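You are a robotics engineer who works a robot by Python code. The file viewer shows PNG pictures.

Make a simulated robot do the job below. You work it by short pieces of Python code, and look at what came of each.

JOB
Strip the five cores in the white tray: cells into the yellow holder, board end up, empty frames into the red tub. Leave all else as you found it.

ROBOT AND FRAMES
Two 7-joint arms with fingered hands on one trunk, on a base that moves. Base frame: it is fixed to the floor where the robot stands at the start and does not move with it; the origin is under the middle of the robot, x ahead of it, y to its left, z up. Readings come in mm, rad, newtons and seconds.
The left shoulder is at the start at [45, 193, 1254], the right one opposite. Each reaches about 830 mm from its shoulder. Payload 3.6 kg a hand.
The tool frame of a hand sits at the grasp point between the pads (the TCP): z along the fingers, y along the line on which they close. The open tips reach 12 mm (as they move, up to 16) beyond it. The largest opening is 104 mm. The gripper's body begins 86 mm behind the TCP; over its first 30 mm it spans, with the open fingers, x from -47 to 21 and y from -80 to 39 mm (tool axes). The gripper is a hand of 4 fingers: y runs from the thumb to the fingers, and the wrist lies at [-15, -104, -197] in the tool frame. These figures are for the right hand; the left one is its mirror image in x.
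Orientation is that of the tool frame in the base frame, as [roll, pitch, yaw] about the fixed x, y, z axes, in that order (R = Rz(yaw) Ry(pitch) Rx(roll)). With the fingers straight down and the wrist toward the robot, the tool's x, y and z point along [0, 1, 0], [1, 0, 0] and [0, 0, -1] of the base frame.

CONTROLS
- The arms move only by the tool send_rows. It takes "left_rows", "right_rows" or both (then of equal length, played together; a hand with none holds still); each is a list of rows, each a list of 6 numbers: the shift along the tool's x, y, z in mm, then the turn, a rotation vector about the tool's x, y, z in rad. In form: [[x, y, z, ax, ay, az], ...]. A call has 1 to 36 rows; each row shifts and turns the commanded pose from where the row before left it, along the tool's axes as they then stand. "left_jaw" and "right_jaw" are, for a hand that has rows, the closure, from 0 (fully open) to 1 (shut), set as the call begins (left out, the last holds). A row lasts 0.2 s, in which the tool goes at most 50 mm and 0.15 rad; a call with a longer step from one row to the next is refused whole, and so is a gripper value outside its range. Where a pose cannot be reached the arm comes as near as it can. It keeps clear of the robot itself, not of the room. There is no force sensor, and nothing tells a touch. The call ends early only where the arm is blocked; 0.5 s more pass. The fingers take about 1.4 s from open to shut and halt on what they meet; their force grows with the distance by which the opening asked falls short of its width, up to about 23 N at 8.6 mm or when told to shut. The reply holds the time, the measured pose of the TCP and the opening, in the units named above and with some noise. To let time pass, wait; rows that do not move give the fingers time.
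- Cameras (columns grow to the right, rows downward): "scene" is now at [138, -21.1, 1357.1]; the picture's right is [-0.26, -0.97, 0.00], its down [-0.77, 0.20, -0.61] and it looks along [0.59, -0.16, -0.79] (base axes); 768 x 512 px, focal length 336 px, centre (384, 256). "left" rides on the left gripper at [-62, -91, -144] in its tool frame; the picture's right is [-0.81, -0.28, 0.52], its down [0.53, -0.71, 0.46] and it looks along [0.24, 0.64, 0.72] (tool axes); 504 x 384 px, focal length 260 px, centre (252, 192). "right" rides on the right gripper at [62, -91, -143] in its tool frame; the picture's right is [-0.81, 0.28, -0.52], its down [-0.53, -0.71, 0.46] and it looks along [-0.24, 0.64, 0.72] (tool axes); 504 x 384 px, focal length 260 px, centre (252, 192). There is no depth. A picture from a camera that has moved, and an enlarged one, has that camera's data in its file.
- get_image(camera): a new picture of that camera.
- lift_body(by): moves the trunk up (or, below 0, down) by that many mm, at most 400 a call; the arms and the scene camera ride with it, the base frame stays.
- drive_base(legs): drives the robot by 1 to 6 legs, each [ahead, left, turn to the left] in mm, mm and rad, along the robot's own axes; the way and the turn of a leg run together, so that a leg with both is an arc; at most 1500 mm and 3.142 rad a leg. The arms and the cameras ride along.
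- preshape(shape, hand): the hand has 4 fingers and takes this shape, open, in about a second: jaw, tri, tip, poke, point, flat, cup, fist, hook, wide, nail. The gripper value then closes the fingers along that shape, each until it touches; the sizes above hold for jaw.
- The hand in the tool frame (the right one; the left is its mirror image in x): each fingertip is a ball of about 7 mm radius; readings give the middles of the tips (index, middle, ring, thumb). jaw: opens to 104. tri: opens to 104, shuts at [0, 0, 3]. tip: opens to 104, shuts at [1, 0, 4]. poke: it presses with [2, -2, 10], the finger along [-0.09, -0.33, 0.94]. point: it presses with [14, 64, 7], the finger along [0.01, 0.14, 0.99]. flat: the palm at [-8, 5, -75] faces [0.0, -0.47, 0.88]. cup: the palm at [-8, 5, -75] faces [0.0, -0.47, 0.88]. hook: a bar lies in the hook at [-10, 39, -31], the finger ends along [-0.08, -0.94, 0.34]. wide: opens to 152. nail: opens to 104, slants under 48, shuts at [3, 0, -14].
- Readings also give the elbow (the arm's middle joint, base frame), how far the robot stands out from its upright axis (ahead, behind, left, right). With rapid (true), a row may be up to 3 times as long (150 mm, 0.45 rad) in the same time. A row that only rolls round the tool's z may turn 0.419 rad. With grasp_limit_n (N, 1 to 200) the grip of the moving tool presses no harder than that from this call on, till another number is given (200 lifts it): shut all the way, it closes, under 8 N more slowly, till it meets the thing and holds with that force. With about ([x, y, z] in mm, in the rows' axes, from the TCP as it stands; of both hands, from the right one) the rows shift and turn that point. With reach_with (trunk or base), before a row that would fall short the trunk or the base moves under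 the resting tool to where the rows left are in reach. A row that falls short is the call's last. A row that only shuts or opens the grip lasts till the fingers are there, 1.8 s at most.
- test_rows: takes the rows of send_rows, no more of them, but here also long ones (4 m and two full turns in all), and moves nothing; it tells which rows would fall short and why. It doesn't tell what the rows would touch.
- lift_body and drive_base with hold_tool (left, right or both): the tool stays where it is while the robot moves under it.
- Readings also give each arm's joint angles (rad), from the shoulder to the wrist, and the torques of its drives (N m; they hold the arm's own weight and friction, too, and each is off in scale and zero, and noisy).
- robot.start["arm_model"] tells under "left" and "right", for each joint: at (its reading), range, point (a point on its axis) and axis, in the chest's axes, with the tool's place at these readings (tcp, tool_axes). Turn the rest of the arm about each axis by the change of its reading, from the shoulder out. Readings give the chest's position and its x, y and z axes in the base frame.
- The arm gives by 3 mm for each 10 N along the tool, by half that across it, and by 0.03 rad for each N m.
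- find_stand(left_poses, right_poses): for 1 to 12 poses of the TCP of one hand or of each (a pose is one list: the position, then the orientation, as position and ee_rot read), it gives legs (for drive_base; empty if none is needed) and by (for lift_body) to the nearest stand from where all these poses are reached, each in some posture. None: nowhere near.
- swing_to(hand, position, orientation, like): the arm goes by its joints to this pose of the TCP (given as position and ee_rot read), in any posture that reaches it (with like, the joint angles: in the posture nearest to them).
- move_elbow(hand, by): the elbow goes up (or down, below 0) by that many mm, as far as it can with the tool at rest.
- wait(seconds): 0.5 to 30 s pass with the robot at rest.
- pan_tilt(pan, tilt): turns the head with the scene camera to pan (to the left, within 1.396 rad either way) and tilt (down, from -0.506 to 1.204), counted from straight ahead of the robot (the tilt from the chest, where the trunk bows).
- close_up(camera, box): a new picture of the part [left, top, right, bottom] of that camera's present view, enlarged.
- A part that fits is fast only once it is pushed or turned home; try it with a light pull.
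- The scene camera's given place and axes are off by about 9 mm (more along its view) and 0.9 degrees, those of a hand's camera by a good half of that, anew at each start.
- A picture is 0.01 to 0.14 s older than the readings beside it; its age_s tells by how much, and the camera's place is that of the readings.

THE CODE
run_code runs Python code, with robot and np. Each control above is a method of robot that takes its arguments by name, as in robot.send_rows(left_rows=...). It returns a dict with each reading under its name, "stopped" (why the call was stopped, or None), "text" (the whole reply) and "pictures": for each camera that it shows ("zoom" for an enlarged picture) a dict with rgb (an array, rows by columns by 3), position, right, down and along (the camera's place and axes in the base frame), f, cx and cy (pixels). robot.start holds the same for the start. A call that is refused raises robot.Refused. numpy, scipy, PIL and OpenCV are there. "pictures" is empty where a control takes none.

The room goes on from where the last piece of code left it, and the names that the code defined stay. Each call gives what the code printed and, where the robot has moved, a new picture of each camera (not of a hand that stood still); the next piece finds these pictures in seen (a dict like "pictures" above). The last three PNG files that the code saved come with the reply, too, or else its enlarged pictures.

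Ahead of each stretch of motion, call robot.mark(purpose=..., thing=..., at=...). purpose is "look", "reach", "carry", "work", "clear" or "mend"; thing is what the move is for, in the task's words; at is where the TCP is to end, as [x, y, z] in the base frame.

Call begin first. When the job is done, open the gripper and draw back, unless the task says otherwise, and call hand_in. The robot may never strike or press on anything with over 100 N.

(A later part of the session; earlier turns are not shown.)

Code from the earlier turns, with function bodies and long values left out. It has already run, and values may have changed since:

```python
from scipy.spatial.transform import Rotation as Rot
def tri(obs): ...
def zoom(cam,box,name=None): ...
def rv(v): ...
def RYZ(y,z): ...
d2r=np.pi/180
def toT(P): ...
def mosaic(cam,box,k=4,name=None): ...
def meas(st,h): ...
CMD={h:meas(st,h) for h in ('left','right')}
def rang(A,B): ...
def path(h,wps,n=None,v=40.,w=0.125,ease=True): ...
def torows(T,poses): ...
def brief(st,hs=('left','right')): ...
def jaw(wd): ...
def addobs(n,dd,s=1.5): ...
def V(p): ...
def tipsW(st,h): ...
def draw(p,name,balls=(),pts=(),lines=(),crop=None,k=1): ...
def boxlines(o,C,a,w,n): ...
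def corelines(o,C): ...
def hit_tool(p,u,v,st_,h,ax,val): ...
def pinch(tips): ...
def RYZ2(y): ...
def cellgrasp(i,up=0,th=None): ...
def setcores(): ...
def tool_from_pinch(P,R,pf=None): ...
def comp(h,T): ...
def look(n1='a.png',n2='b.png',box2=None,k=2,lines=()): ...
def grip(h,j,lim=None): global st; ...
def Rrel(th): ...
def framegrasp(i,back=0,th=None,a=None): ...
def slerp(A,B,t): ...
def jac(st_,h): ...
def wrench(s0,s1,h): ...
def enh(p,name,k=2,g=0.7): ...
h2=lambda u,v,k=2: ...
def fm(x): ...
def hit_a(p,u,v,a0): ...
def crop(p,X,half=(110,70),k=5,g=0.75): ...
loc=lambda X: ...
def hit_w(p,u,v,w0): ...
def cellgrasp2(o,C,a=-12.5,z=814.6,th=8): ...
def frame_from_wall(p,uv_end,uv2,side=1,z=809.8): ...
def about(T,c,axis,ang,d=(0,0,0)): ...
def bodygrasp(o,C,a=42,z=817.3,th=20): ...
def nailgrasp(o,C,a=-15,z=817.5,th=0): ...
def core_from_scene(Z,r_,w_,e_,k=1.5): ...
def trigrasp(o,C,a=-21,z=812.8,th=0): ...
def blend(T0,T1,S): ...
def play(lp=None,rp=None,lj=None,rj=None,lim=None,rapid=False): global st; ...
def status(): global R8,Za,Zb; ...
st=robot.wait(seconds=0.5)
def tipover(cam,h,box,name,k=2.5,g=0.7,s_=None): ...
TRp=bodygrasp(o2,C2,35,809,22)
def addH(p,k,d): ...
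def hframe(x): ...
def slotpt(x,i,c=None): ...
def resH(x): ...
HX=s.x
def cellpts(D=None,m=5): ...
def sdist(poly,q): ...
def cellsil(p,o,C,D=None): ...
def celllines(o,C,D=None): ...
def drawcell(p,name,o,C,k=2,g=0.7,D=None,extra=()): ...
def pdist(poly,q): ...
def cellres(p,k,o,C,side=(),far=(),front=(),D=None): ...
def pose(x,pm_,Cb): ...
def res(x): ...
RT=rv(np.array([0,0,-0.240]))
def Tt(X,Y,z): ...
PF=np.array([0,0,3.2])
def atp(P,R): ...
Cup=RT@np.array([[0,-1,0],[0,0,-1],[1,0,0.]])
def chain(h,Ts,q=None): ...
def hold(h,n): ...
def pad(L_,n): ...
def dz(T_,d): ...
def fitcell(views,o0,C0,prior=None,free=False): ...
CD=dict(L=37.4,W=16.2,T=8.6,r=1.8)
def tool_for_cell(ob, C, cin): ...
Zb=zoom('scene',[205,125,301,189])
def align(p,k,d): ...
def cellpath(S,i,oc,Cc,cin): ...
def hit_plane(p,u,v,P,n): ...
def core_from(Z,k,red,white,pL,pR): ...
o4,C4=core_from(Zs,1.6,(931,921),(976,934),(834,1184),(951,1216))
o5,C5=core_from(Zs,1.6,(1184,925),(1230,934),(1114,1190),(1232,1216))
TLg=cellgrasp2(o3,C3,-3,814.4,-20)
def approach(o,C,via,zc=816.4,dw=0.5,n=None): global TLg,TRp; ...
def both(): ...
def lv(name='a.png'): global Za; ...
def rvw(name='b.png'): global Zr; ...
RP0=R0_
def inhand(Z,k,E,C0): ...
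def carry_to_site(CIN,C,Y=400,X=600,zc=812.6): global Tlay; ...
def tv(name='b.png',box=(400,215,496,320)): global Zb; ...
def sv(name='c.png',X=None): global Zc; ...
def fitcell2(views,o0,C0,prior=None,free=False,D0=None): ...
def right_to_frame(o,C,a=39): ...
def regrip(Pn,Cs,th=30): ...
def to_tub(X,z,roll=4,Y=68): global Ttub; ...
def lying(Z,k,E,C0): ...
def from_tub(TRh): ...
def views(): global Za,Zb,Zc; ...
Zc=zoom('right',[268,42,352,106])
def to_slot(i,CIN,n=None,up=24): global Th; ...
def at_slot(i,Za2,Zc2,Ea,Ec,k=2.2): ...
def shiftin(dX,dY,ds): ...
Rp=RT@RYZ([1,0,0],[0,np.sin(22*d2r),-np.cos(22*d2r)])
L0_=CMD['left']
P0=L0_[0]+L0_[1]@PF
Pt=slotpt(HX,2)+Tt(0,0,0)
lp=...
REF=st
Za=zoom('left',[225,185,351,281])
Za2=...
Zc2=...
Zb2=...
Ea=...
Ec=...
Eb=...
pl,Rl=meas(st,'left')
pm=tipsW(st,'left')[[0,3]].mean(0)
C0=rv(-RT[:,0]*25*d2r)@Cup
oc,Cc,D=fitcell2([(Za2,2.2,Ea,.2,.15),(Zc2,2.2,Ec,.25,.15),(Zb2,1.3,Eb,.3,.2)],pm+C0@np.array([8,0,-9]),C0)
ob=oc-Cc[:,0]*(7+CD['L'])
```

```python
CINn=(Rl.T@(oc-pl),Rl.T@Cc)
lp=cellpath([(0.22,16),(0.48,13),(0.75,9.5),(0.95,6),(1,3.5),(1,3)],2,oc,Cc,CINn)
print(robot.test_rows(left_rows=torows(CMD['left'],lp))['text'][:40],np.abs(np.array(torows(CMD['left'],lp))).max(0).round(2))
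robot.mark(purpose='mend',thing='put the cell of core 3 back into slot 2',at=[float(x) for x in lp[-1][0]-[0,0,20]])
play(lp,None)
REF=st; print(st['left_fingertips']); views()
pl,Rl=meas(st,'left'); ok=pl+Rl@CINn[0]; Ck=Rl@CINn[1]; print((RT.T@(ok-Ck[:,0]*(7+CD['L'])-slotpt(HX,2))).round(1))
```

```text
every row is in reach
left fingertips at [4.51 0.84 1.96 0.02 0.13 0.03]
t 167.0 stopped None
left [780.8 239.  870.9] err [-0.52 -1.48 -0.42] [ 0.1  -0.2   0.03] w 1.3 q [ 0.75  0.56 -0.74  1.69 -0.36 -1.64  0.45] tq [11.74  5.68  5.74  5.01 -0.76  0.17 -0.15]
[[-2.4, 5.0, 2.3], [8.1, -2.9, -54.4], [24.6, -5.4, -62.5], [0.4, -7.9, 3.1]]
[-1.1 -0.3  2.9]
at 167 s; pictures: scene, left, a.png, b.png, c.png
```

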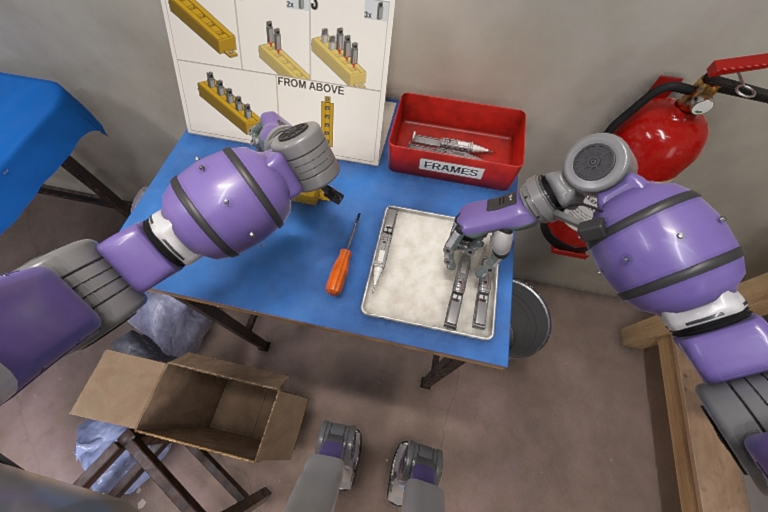

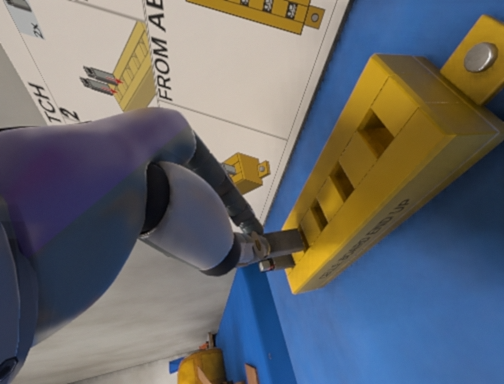

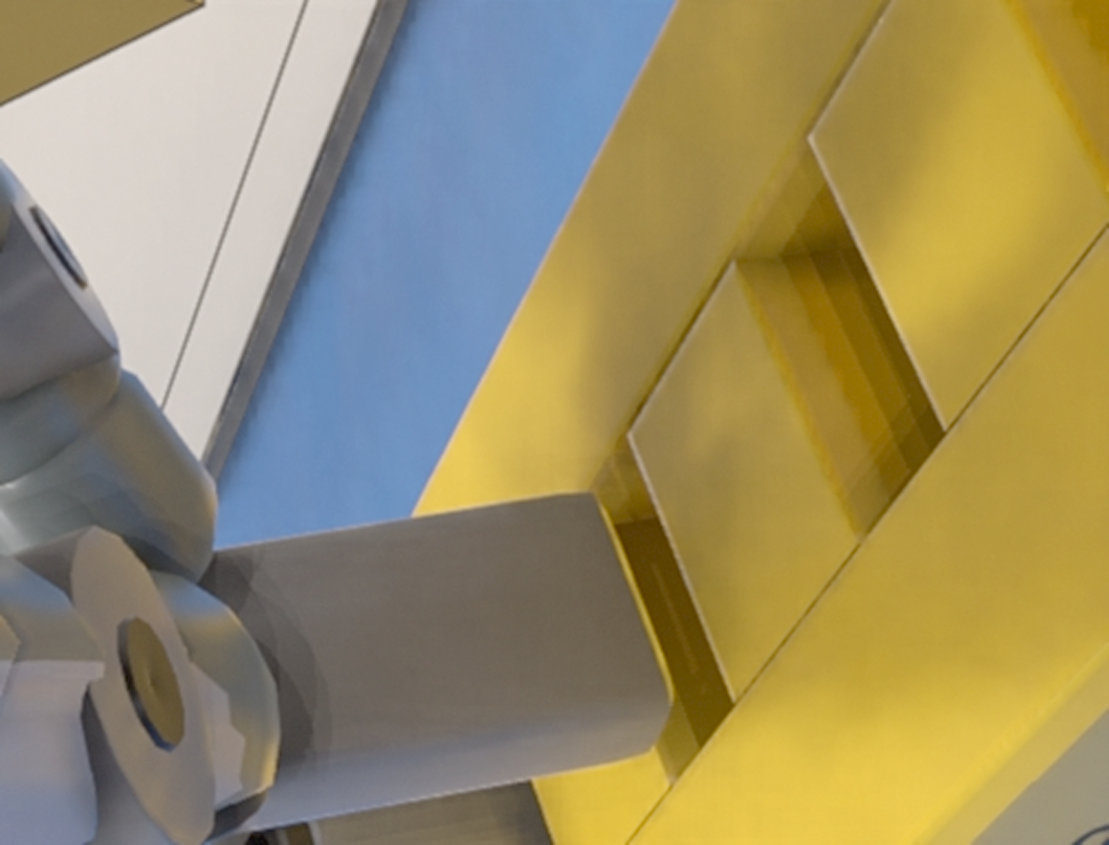

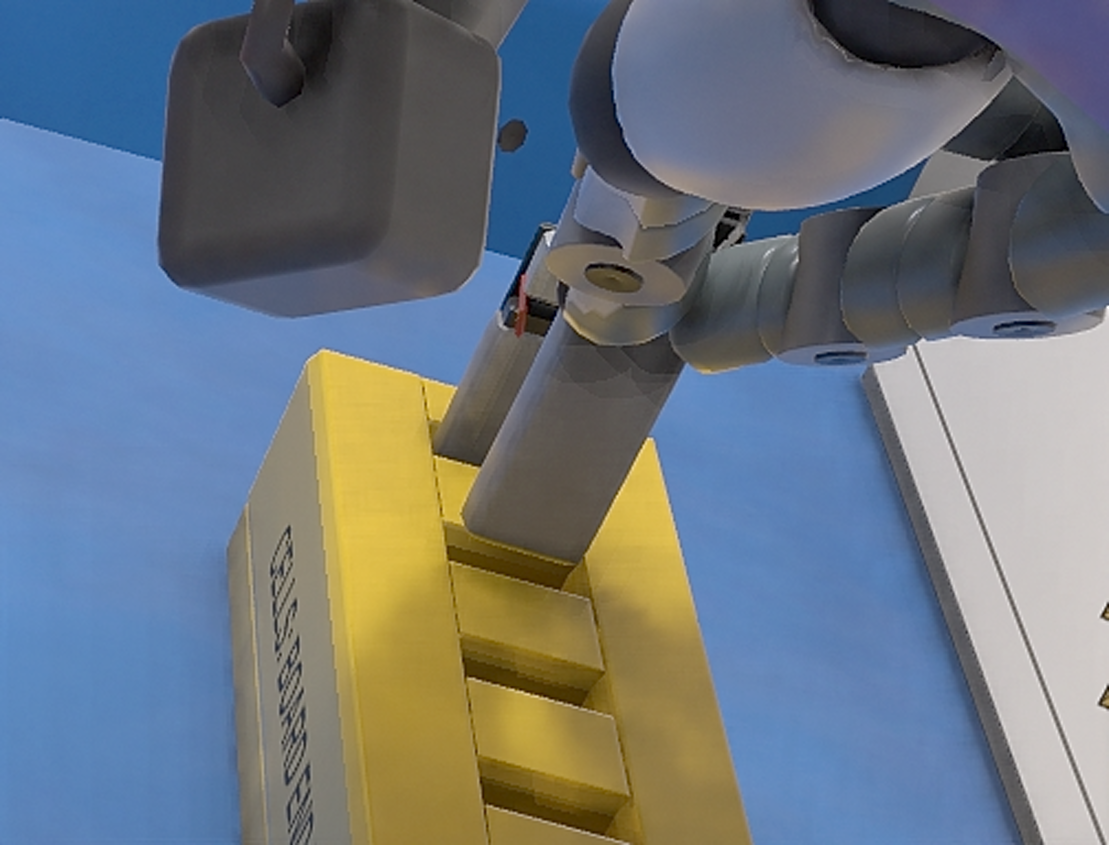

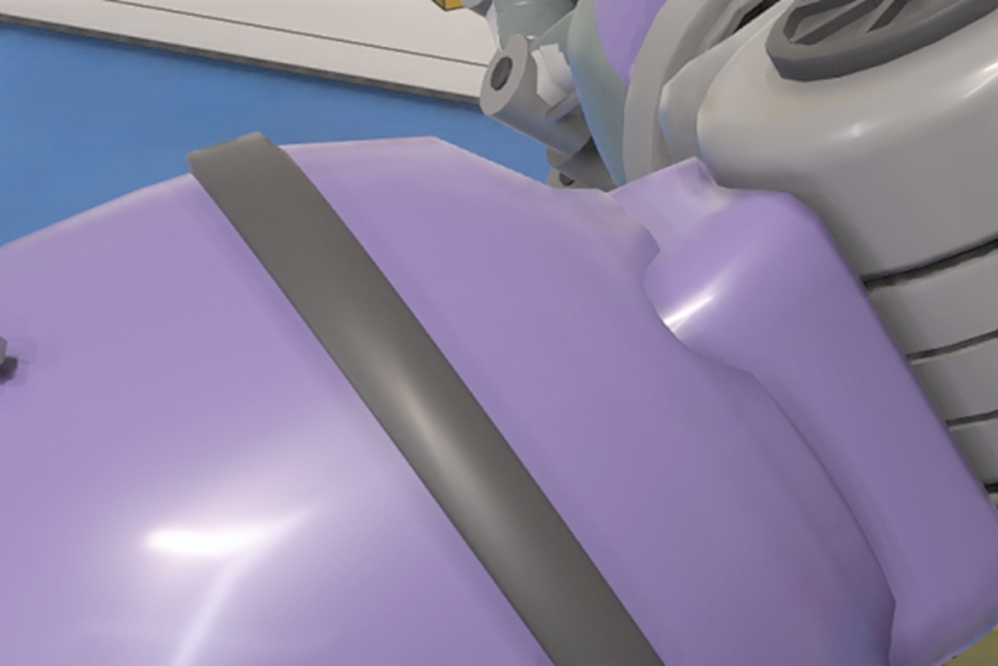

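```python
play(shiftin(0.8,0.2,(2,6,12,17)),None)
print(st['left_fingertips'],wrench(REF,st,'left')[0].round(1))
Za=zoom('left',[245,185,343,259]); Za['cam']='left'; enh(Za,'c.png',1.6,0.6)
play(hold('left',2),None,lj=jaw(24))
print(st['left_fingertips'],wrench(REF,st,'left')[0].round(1))
Za=zoom('left',[235,195,333,269]); Za['cam']='left'; enh(Za,'a.png',2.2,0.6); sv('b.png',slotpt(HX,2)+[0,0,15])
```

```text
t 168.2 stopped None
left [782.4 240.2 852.5] err [ 0.26 -0.28 -1.82] [-0.01 -0.19  0.03] w 1.3 q [ 0.74  0.54 -0.75  1.64 -0.38 -1.59  0.48] tq [11.99  4.49  5.31  5.14 -0.82  0.12 -0.17]
[[-1.9, 5.2, 3.8], [8.1, -2.9, -54.4], [24.6, -5.4, -62.5], [0.4, -7.9, 3.1]] [ 1.3  1.  -1.2]
t 169.6 stopped None
left [782.3 240.2 852.6] err [ 0.16 -0.28 -1.72] [-0.01 -0.19  0.03] w 20.5 q [ 0.74  0.54 -0.75  1.64 -0.38 -1.59  0.48] tq [12.3   4.87  5.66  4.99 -0.8   0.03 -0.16]
[[0.2, 19.2, 3.8], [7.7, -4.2, -48.2], [25.1, -6.9, -55.5], [-1.1, -20.6, 3.0]] [ 1.1  0.5 -1.1]
at 170 s; pictures: scene, left, c.png, a.png, b.png
```

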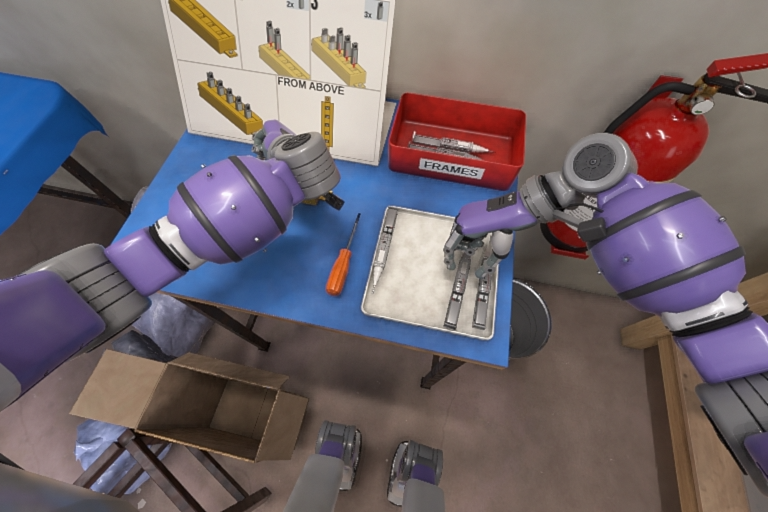

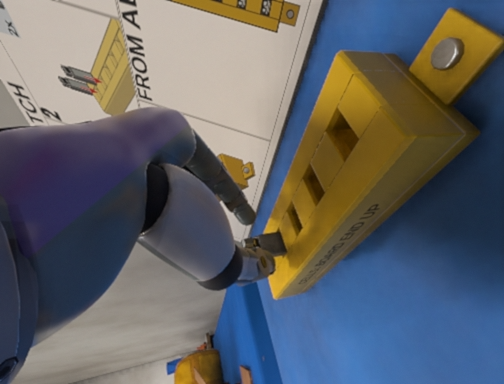

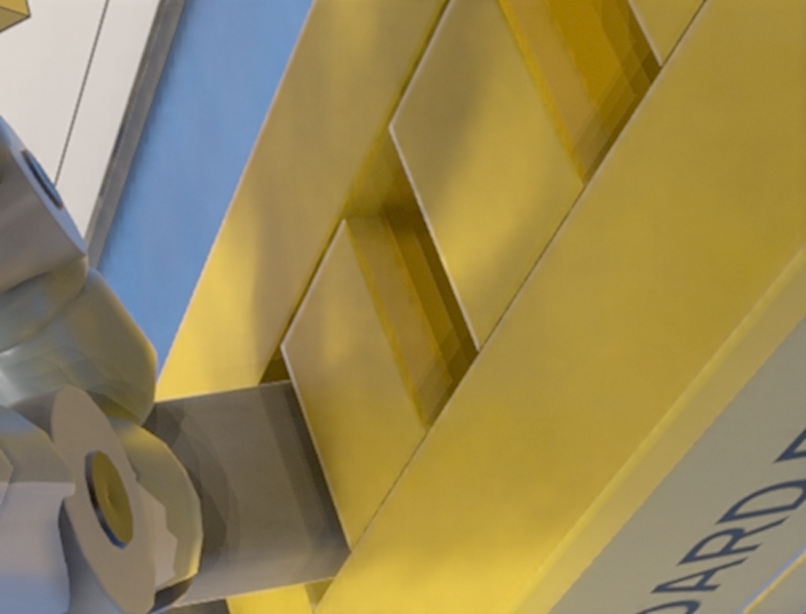

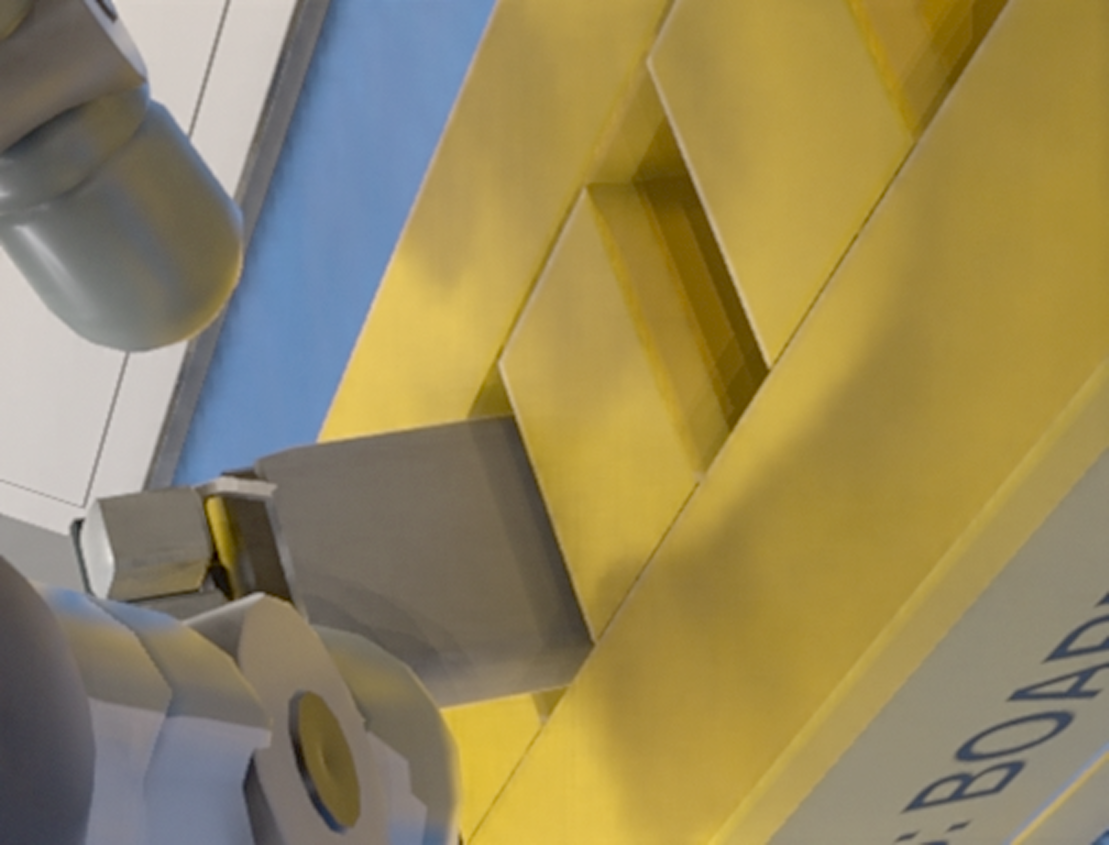

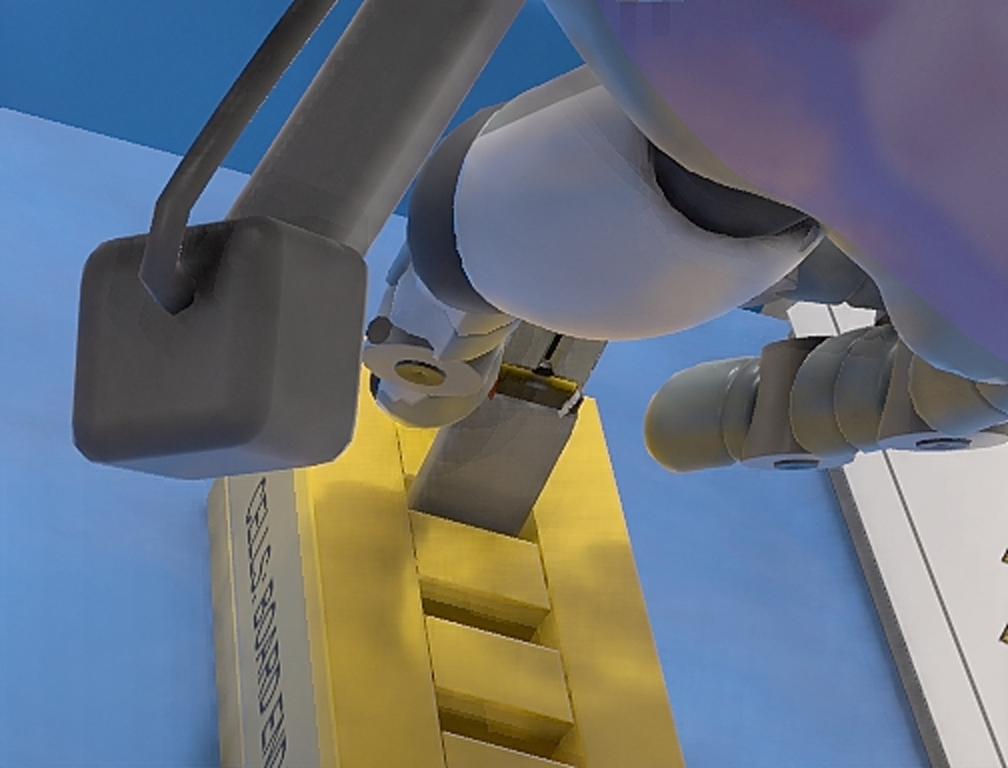

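```python
Za2=align(Za,2.2,{(2,'FR'):(501,363),(2,'NR'):(595,645),(2,'NL'):(541,726),(3,'FL'):(586,186),(3,'FR'):(649,62),(3,'NL'):(704,482),(3,'NR'):(771,371)})
Zc2=align(Zc,2,{(2,'NR'):(410,510),(2,'FR'):(539,545),(3,'NL'):(420,575),(3,'FL'):(551,610),(3,'NR'):(425,616),(3,'FR'):(561,652)})
# root of the white wire on the cell's top edge, on the face plane of a cell standing in the slot's middle
def topz(Z,k,uv,i):
    X=hit_plane(Z,*h2(*uv,k),slotpt(HX,i)+Tt(0,-4.3,0),RT[:,1]); return (RT.T@(X-slotpt(HX,i))).round(1)
print('left',topz(Za2,2.2,(274,490),2),topz(Za2,2.2,(298,590),2),'right',topz(Zc2,2,(560,411),2),topz(Zc2,2,(493,396),2))
print(tri([(V(Za2),*h2(274,490,2.2)),(V(Zc2),*h2(560,411,2))]), slotpt(HX,2))
```

```text
left offset mm [-0.05 -1.31] sd [0.13 0.1 ]
right offset mm [1.9 2. ] sd [0.2  0.09]
left [ 4.4 -4.3 16. ] [-2.2 -4.3 16.2] right [ 4.  -4.3 16.9] [-5.7 -4.3 16.4]
(array([782.94, 245.52, 848.29]), [0.4, 0.4]) [780.47 251.49 831.59]
at 170 s; pictures: none, as the robot has not moved
```

```python
Zr=zoom('right',[132,195,258,291]); Zr['cam']='right'
def corelines2(o,C):
    Ls=[]; o_=np.r_[o[:2],815.2]
    for w_ in (-8,0,8): Ls.append((o_+C@[-45,w_,0],o_+C@[0,w_,0]))
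    return Ls+[(o_+C@[0,-8,0],o_+C@[0,8,0]),(o_+C@[9,0,3.3],o_+C@[75,0,3.3]),(o_+C@[-50,-10,2.5],o_+C@[-50,10,2.5])]
draw(Zr,'a.png',lines=corelines2(o4,C4),k=2.5)
Zs=mosaic('scene',[425,255,505,338],6); draw(Zs,'b.png',lines=corelines2(o4,C4)+corelines2(o5,C5),k=2)
```

```text
at 170 s; pictures: a.png, b.png
```

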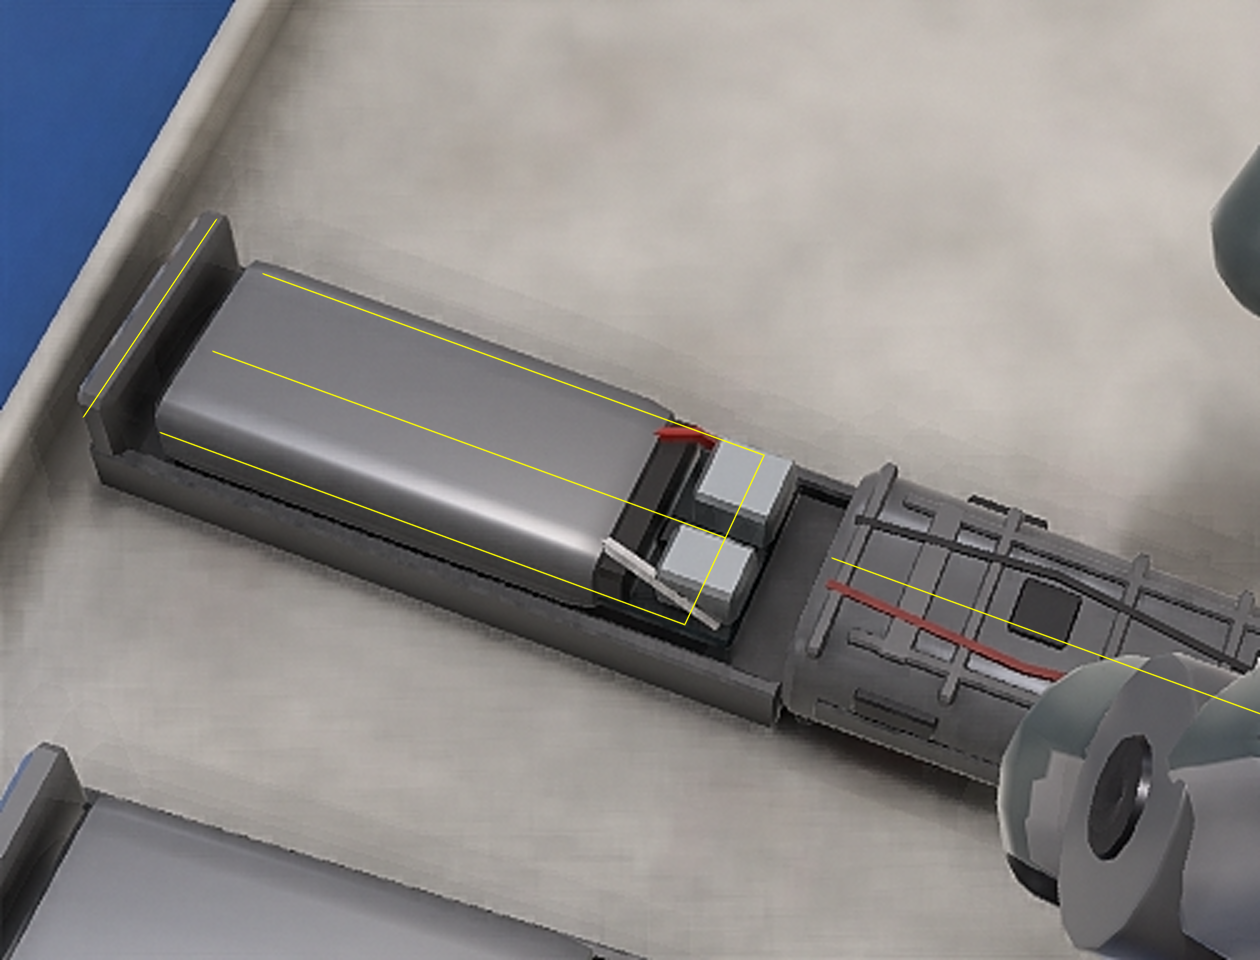

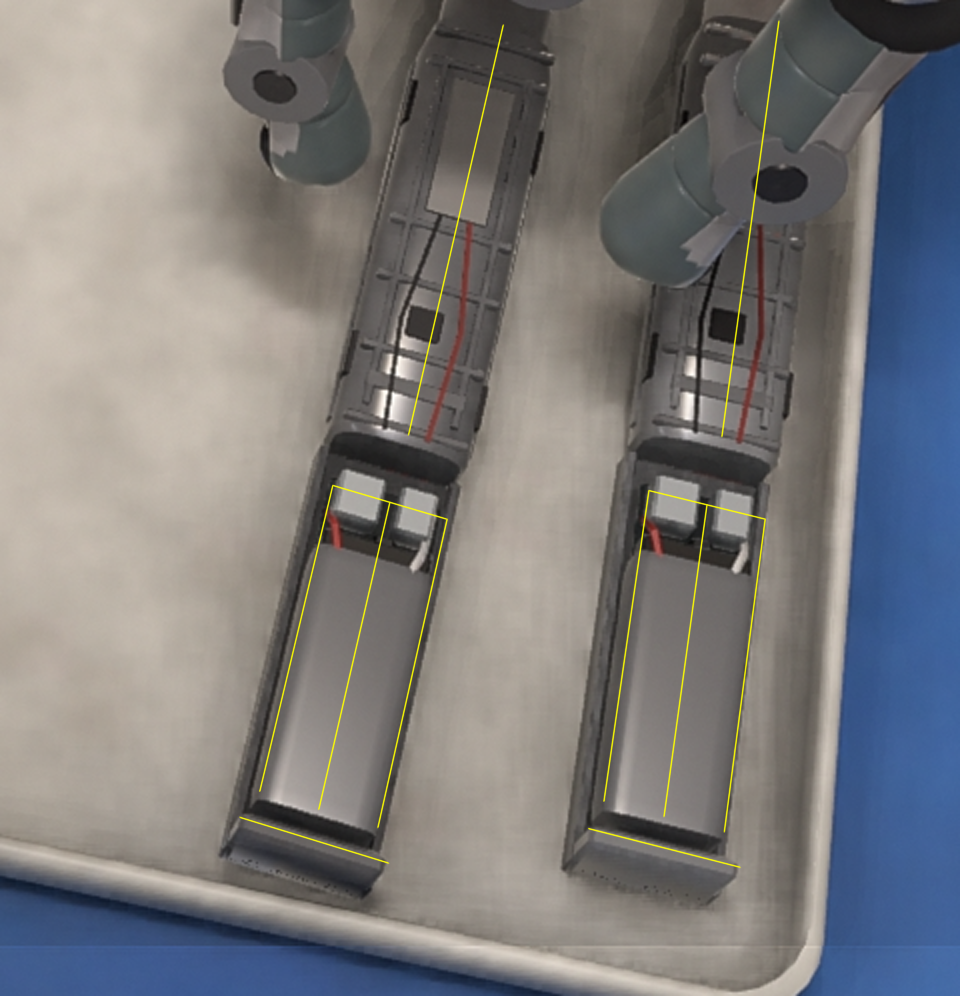

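```python
o4=o4+C4[:,1]*(-0.3)
L0_=CMD['left']
def approach2(o,C,zc=816.0,dw=0.8):
    global TLg,TRp
    TLg=cellgrasp2(o+C[:,1]*dw,C,-3,zc,-20); TLh=dz(TLg,22); L0_=CMD['left']; p0=toT(L0_[0]); p1=toT(TLg[0])
    wps=[(L0_[0]+Tt(-2,-16,20),slerp(L0_[1],TLg[1],0.02)),(Tt(p0[0]*.7+p1[0]*.3,p0[1]*.7+p1[1]*.3,900),slerp(L0_[1],TLg[1],0.35)),(TLh[0]+C@np.array([-5,45,40]),slerp(L0_[1],TLg[1],0.88)),TLh]
    lp,_=path('left',wps,v=46,w=0.14,ease=True)
    TRp=bodygrasp(o,C,35,828.8,22)
    return lp[:-1]+[dz(TLg,19),dz(TLg,8),dz(TLg,1.5),TLg]
lp=approach2(o4,C4)
rp=pad(hold('right',5)+blend(CMD['right'],comp('right',TRp),[(0.2,0.1),(0.5,0.35),(0.8,0.65),(1,0.9),(1,1)]),len(lp))
print(len(lp),np.abs(np.array(torows(CMD['left'],lp))).max(0).round(2),robot.test_rows(left_rows=torows(CMD['left'],lp),right_rows=torows(CMD['right'],rp))['text'][:200])
```

```text
19 [30.83 27.26 22.1   0.07  0.03  0.11] every row is in reach
left fingertips at the last pose, as now bent (base frame): [[523.0, -126.0, 815.0], [522.0, -100.0, 866.0], [535.0, -101.0, 879.0], [536.0, -89.0, 815.0]]
right fingertips at th
at 170 s; pictures: scene
```

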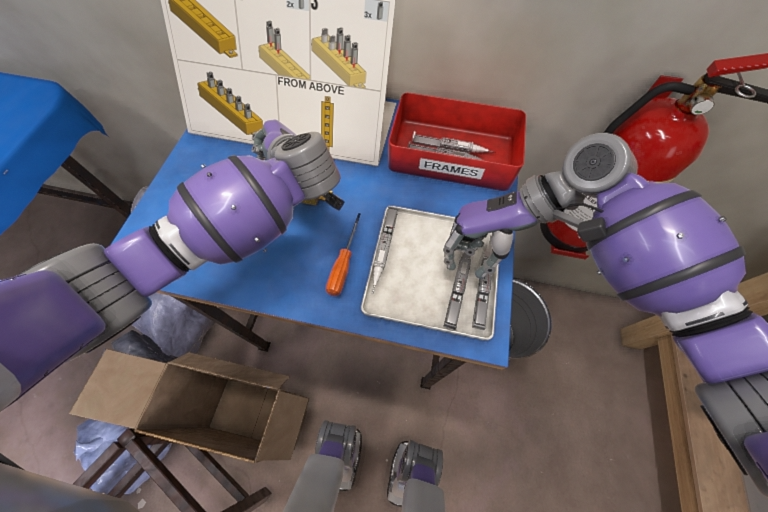

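```python
t_=robot.test_rows(left_rows=torows(CMD['left'],lp),right_rows=torows(CMD['right'],rp))['text']
if t_.startswith('every row is in reach'):
    robot.mark(purpose='reach',thing='cell of core 4 (left) and its frame (right)',at=[float(x) for x in TLg[0]])
    play(lp,rp,lj=jaw(23),rj=jaw(4),lim=200)
    OO,CC=o4,C4; REF=st
    both(); lv(); rvw()
```

```text
t 173.7 stopped None
left [ 529.  -107.4  818.7] err [ 1.16 -0.93 -1.92] [ 0.1  -0.26  0.03] w 21.0 q [ 0.79  0.46 -1.19  1.96  0.62 -0.95 -0.56] tq [ 9.17 -1.25  5.32  6.24  0.02  0.53 -0.06]
right [ 566.  -120.4  831.4] err [ 1.56 -0.52 -0.69] [-0.23 -0.34  0.01] w 4.6 q [ 0.84  0.5  -0.71  1.5   1.42 -1.48 -0.81] tq [9.42 2.83 5.78 4.02 0.72 0.14 0.  ]
L [[-2.0, -17.6, 13.1], [-2.6, 20.5, 13.3]] [[-0.2, 17.4, 4.3], [-1.1, -20.6, 3.0]] F [0. 0. 0.]
R [[34.0, 8.1, 26.2], [35.3, -10.4, 26.7]] [[0.8, 8.4, 4.0], [-0.2, -10.1, 3.0]] F [0. 0. 0.]
at 174 s; pictures: scene, right, left, a.png, b.png
```

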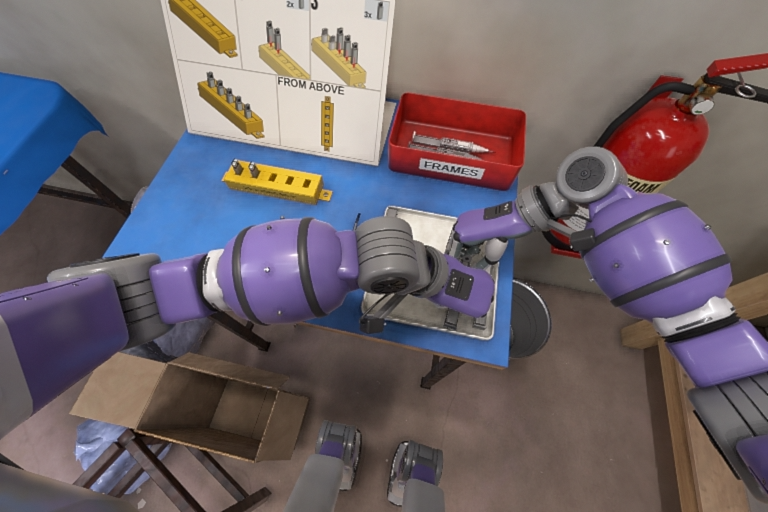

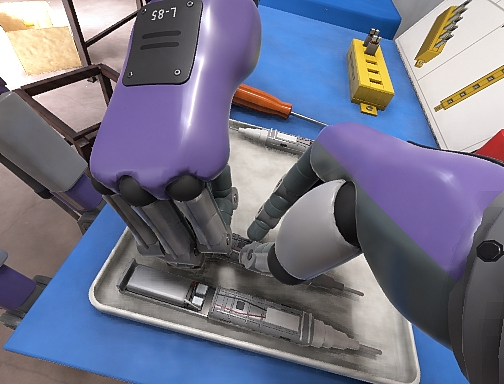

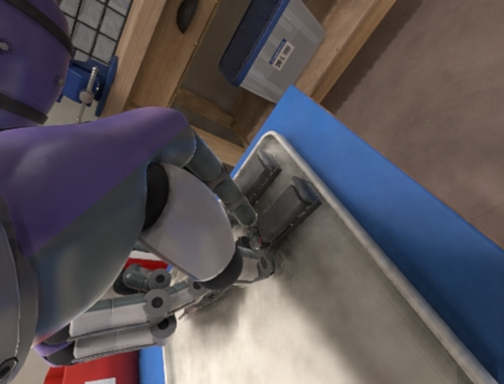

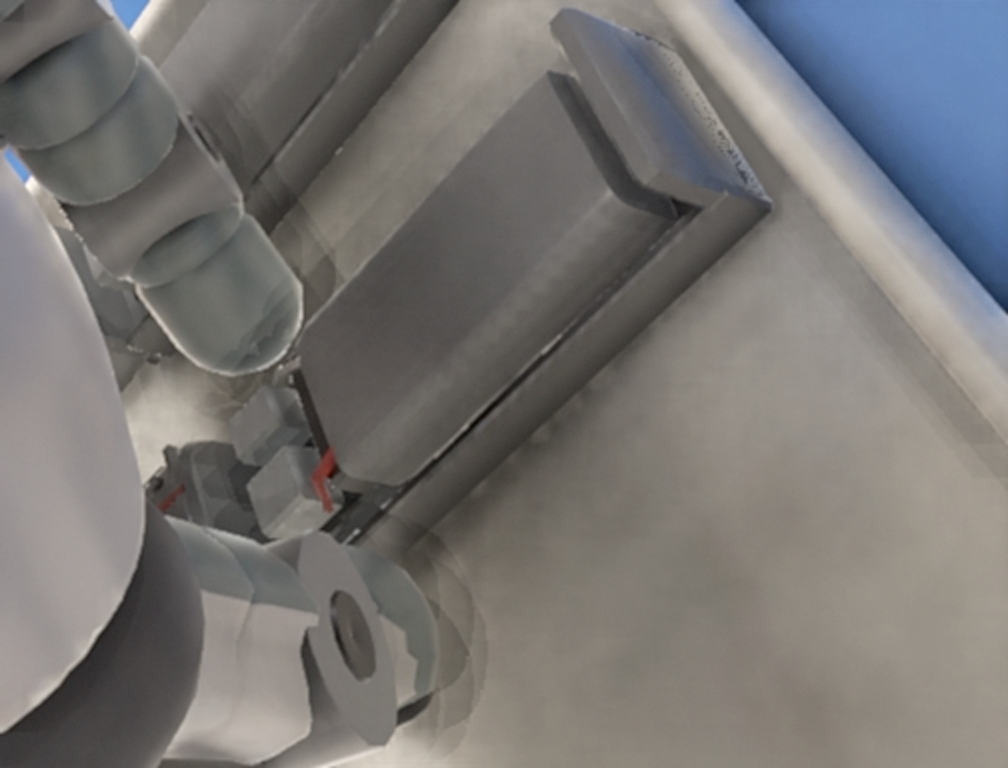

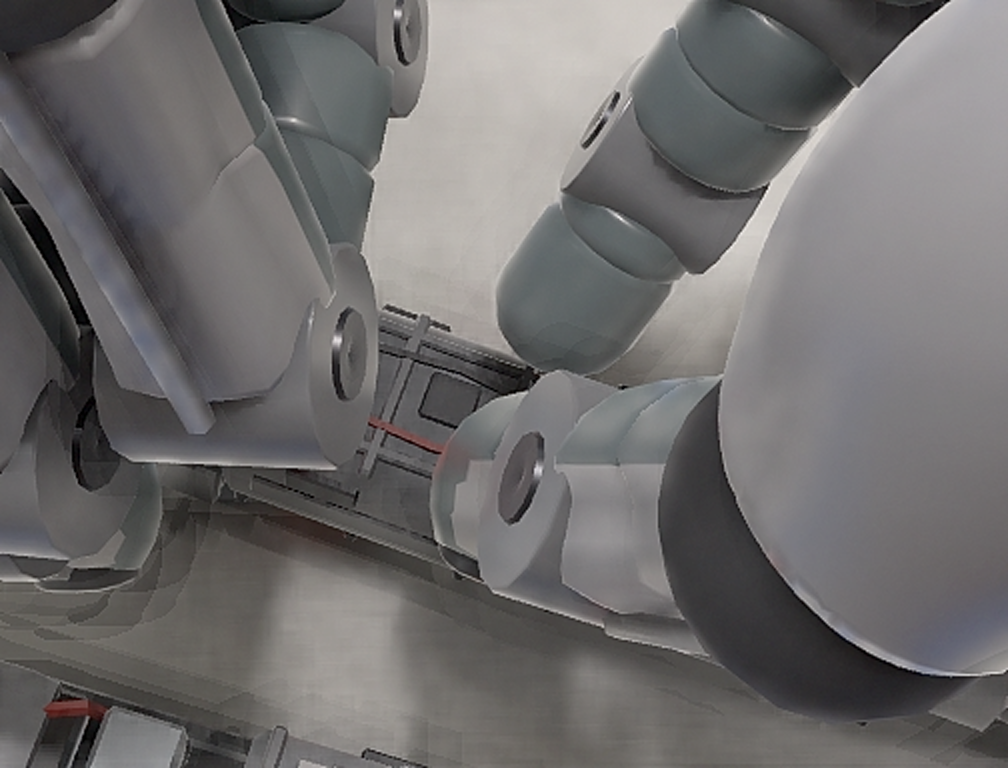

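```python
def extract(C,dL,dR,name):
    global RP0
    L1_=(CMD['left'][0]+C@np.array(dL,float),CMD['left'][1]); RP0=(CMD['right'][0]+C@np.array(dR,float),CMD['right'][1])
    robot.mark(purpose='work',thing='pull the cell out of '+name,at=[float(x) for x in L1_[0]+[0,0,10]])
    rp=[dz(RP0,-d) for d in (0.5,1.5,5,10,15,18,18)]
    play([L1_]*7,rp,lj=1.0,lim=200)
    both(); lv('c.png')
    play([dz(CMD['left'],9.5)],None)
    both(); lv('a.png'); rvw('b.png')
extract(C4,[-1.3,0,-1.5],[0,0.3,0],'core 4')
```

```text
t 175.6 stopped None
left [ 527.  -106.3  817.7] err [ 0.39 -0.26 -1.42] [-0.04 -0.33  0.05] w 10.7 q [ 0.79  0.46 -1.19  1.96  0.61 -0.94 -0.56] tq [ 7.46 -0.27  3.08  5.57  0.67  0.17  0.  ]
right [ 568.9 -118.8  828.1] err [ 4.36  0.79 14.01] [ 0.2  -0.06  0.22] w 4.1 q [ 0.85  0.48 -0.71  1.46  1.42 -1.48 -0.83] tq [ 1.43  5.27 -3.28 -0.53 -2.57  1.42 -0.6 ]
L [[-4.8, -10.6, 11.6], [-2.6, 14.0, 13.7]] [[-1.0, 10.8, 4.4], [1.6, -13.8, 2.6]] F [2.7 0.3 3.6]
R [[35.3, 9.3, 23.1], [35.0, -9.0, 25.0]] [[1.7, 7.2, 4.2], [2.8, -11.1, 2.5]] F [-2.5 -6.4 31. ]
t 177.0 stopped None
left [ 528.7 -107.2  827.6] err [ 2.09 -1.16 -1.02] [ 0.06 -0.37  0.09] w 9.6 q [ 0.8   0.47 -1.18  1.98  0.62 -0.96 -0.55] tq [ 9.96 -0.29  5.42  6.31  0.13  0.58 -0.12]
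L [[-2.9, -10.9, 21.5], [-6.4, 13.8, 21.2]] [[-1.0, 10.8, 4.4], [-4.6, -13.8, 2.9]] F [-0.  -0.8 -1.1]
R [[35.8, 10.9, 24.0], [35.4, -8.6, 23.8]] [[1.3, 9.2, 2.8], [1.7, -10.3, 3.0]] F [-5.6 -7.1 30.1]
at 177 s; pictures: scene, right, left, c.png, a.png, b.png
```

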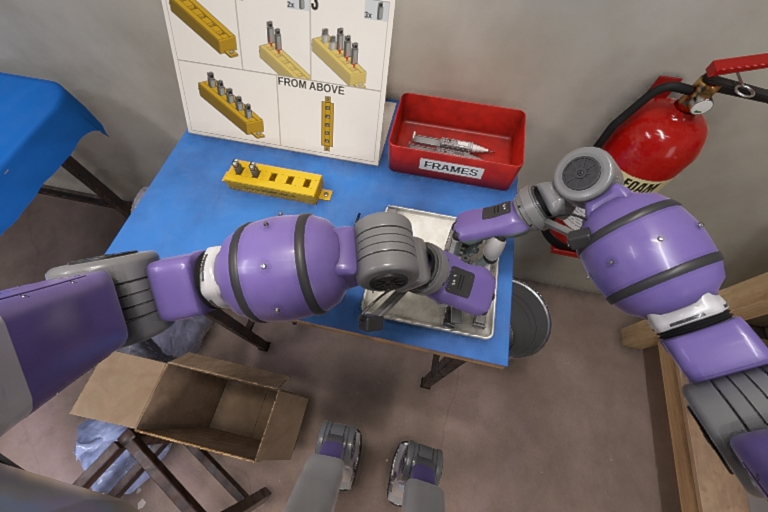

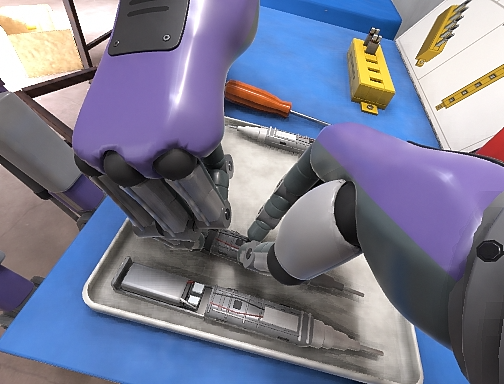

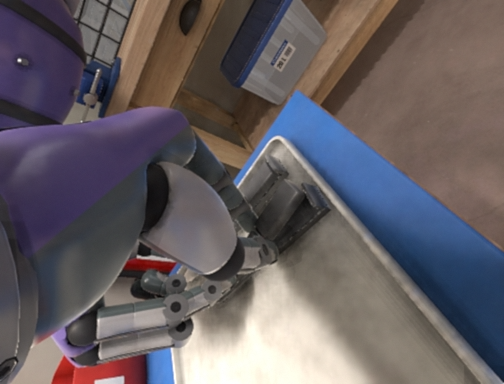

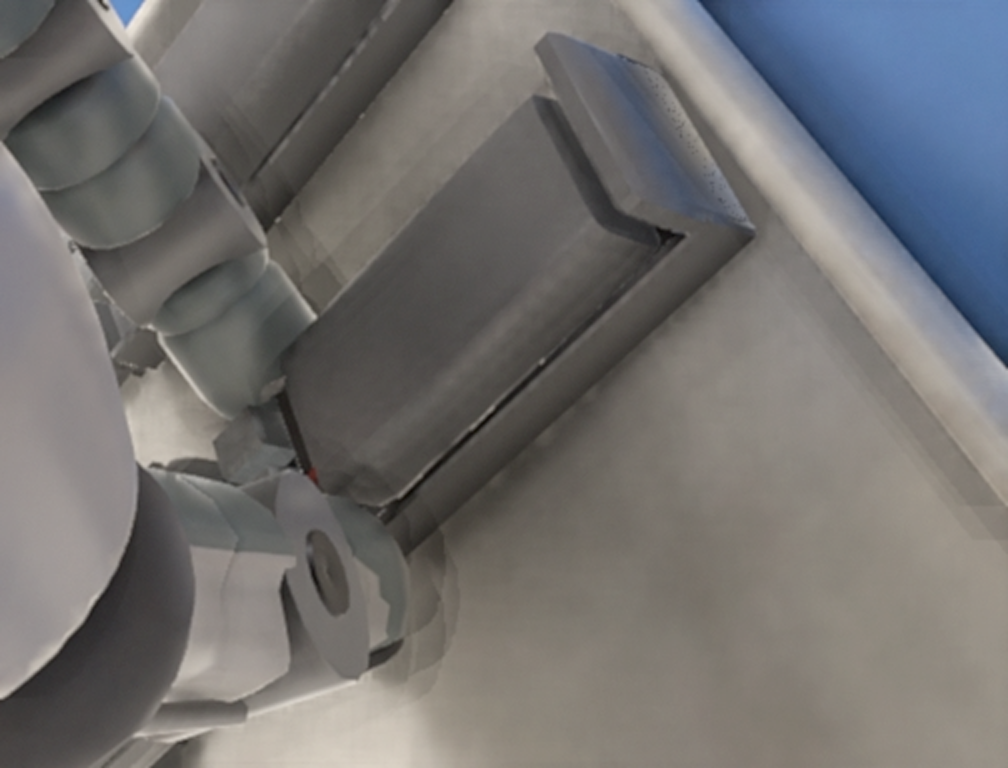

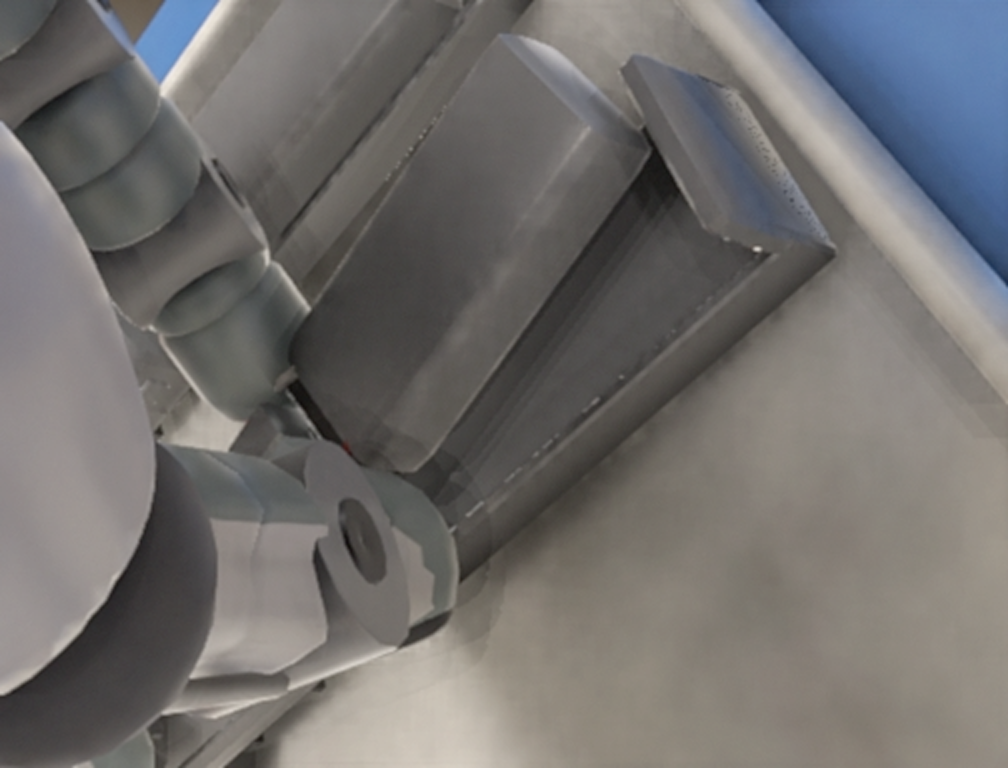

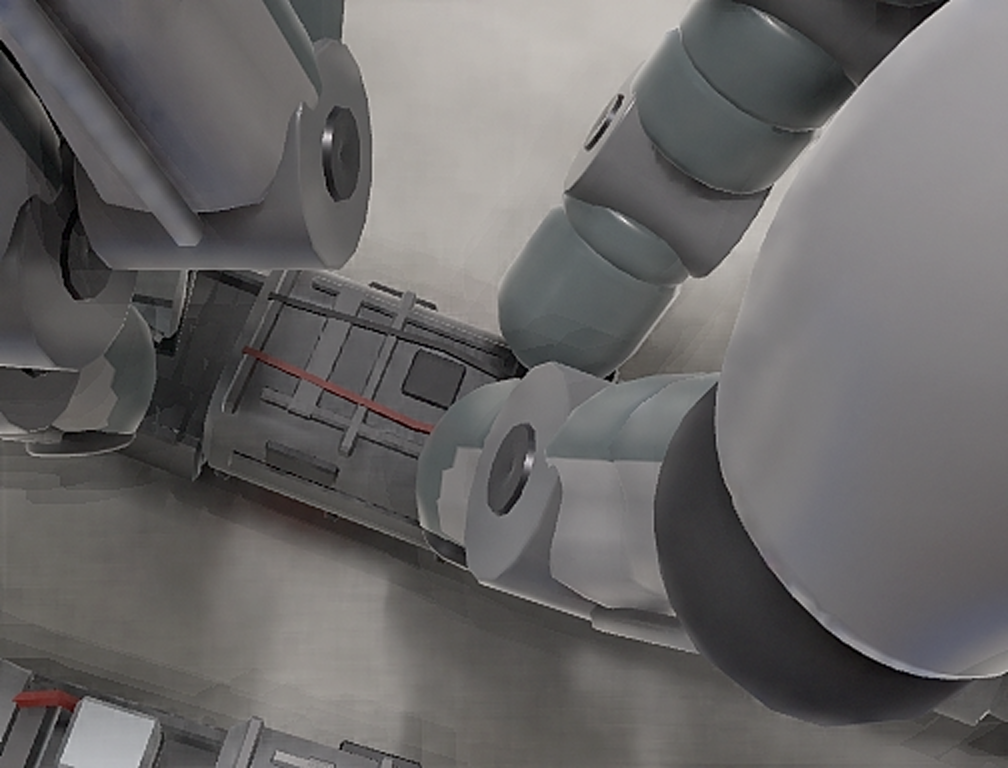

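```python
L0_=CMD['left']
robot.mark(purpose='carry',thing='cell of core 4 (to the table by the holder, to grip it for standing up)',at=[678.,244.,815.])
lp=[(L0_[0]+C4@np.array(d),L0_[1]) for d in ([0,0,3],[-1,1,10],[-2,3,19],[-2,5,24])]
play(lp,[dz(CMD['right'],d) for d in (4,10,15,16.5)],lj=1.0,lim=6)
both(); lv('a.png')
```

```text
t 179.1 stopped None
left [ 526.2 -102.5  851.3] err [-0.14 -1.83 -1.32] [ 0.06 -0.37  0.09] w 10.0 q [ 0.82  0.48 -1.16  2.06  0.63 -1.03 -0.51] tq [ 9.1  -1.2   5.26  6.14  0.    0.64 -0.1 ]
right [ 565.5 -119.2  831.4] err [0.96 0.39 0.81] [-0.22  0.02  0.16] w 6.8 q [ 0.85  0.5  -0.71  1.49  1.42 -1.48 -0.81] tq [ 9.52  3.11  5.8   4.01  0.75  0.14 -0.01]
L [[-6.3, -8.6, 45.3], [-6.4, 18.4, 46.2]] [[-0.5, 12.1, 4.5], [-0.5, -14.8, 3.0]] F [-0.3  0.9  0.7]
R [[33.1, 9.8, 27.5], [34.0, -8.5, 27.1]] [[1.3, 9.2, 2.8], [0.4, -9.1, 2.8]] F [-0.   0.2 -0.2]
at 179 s; pictures: scene, left, a.png
```

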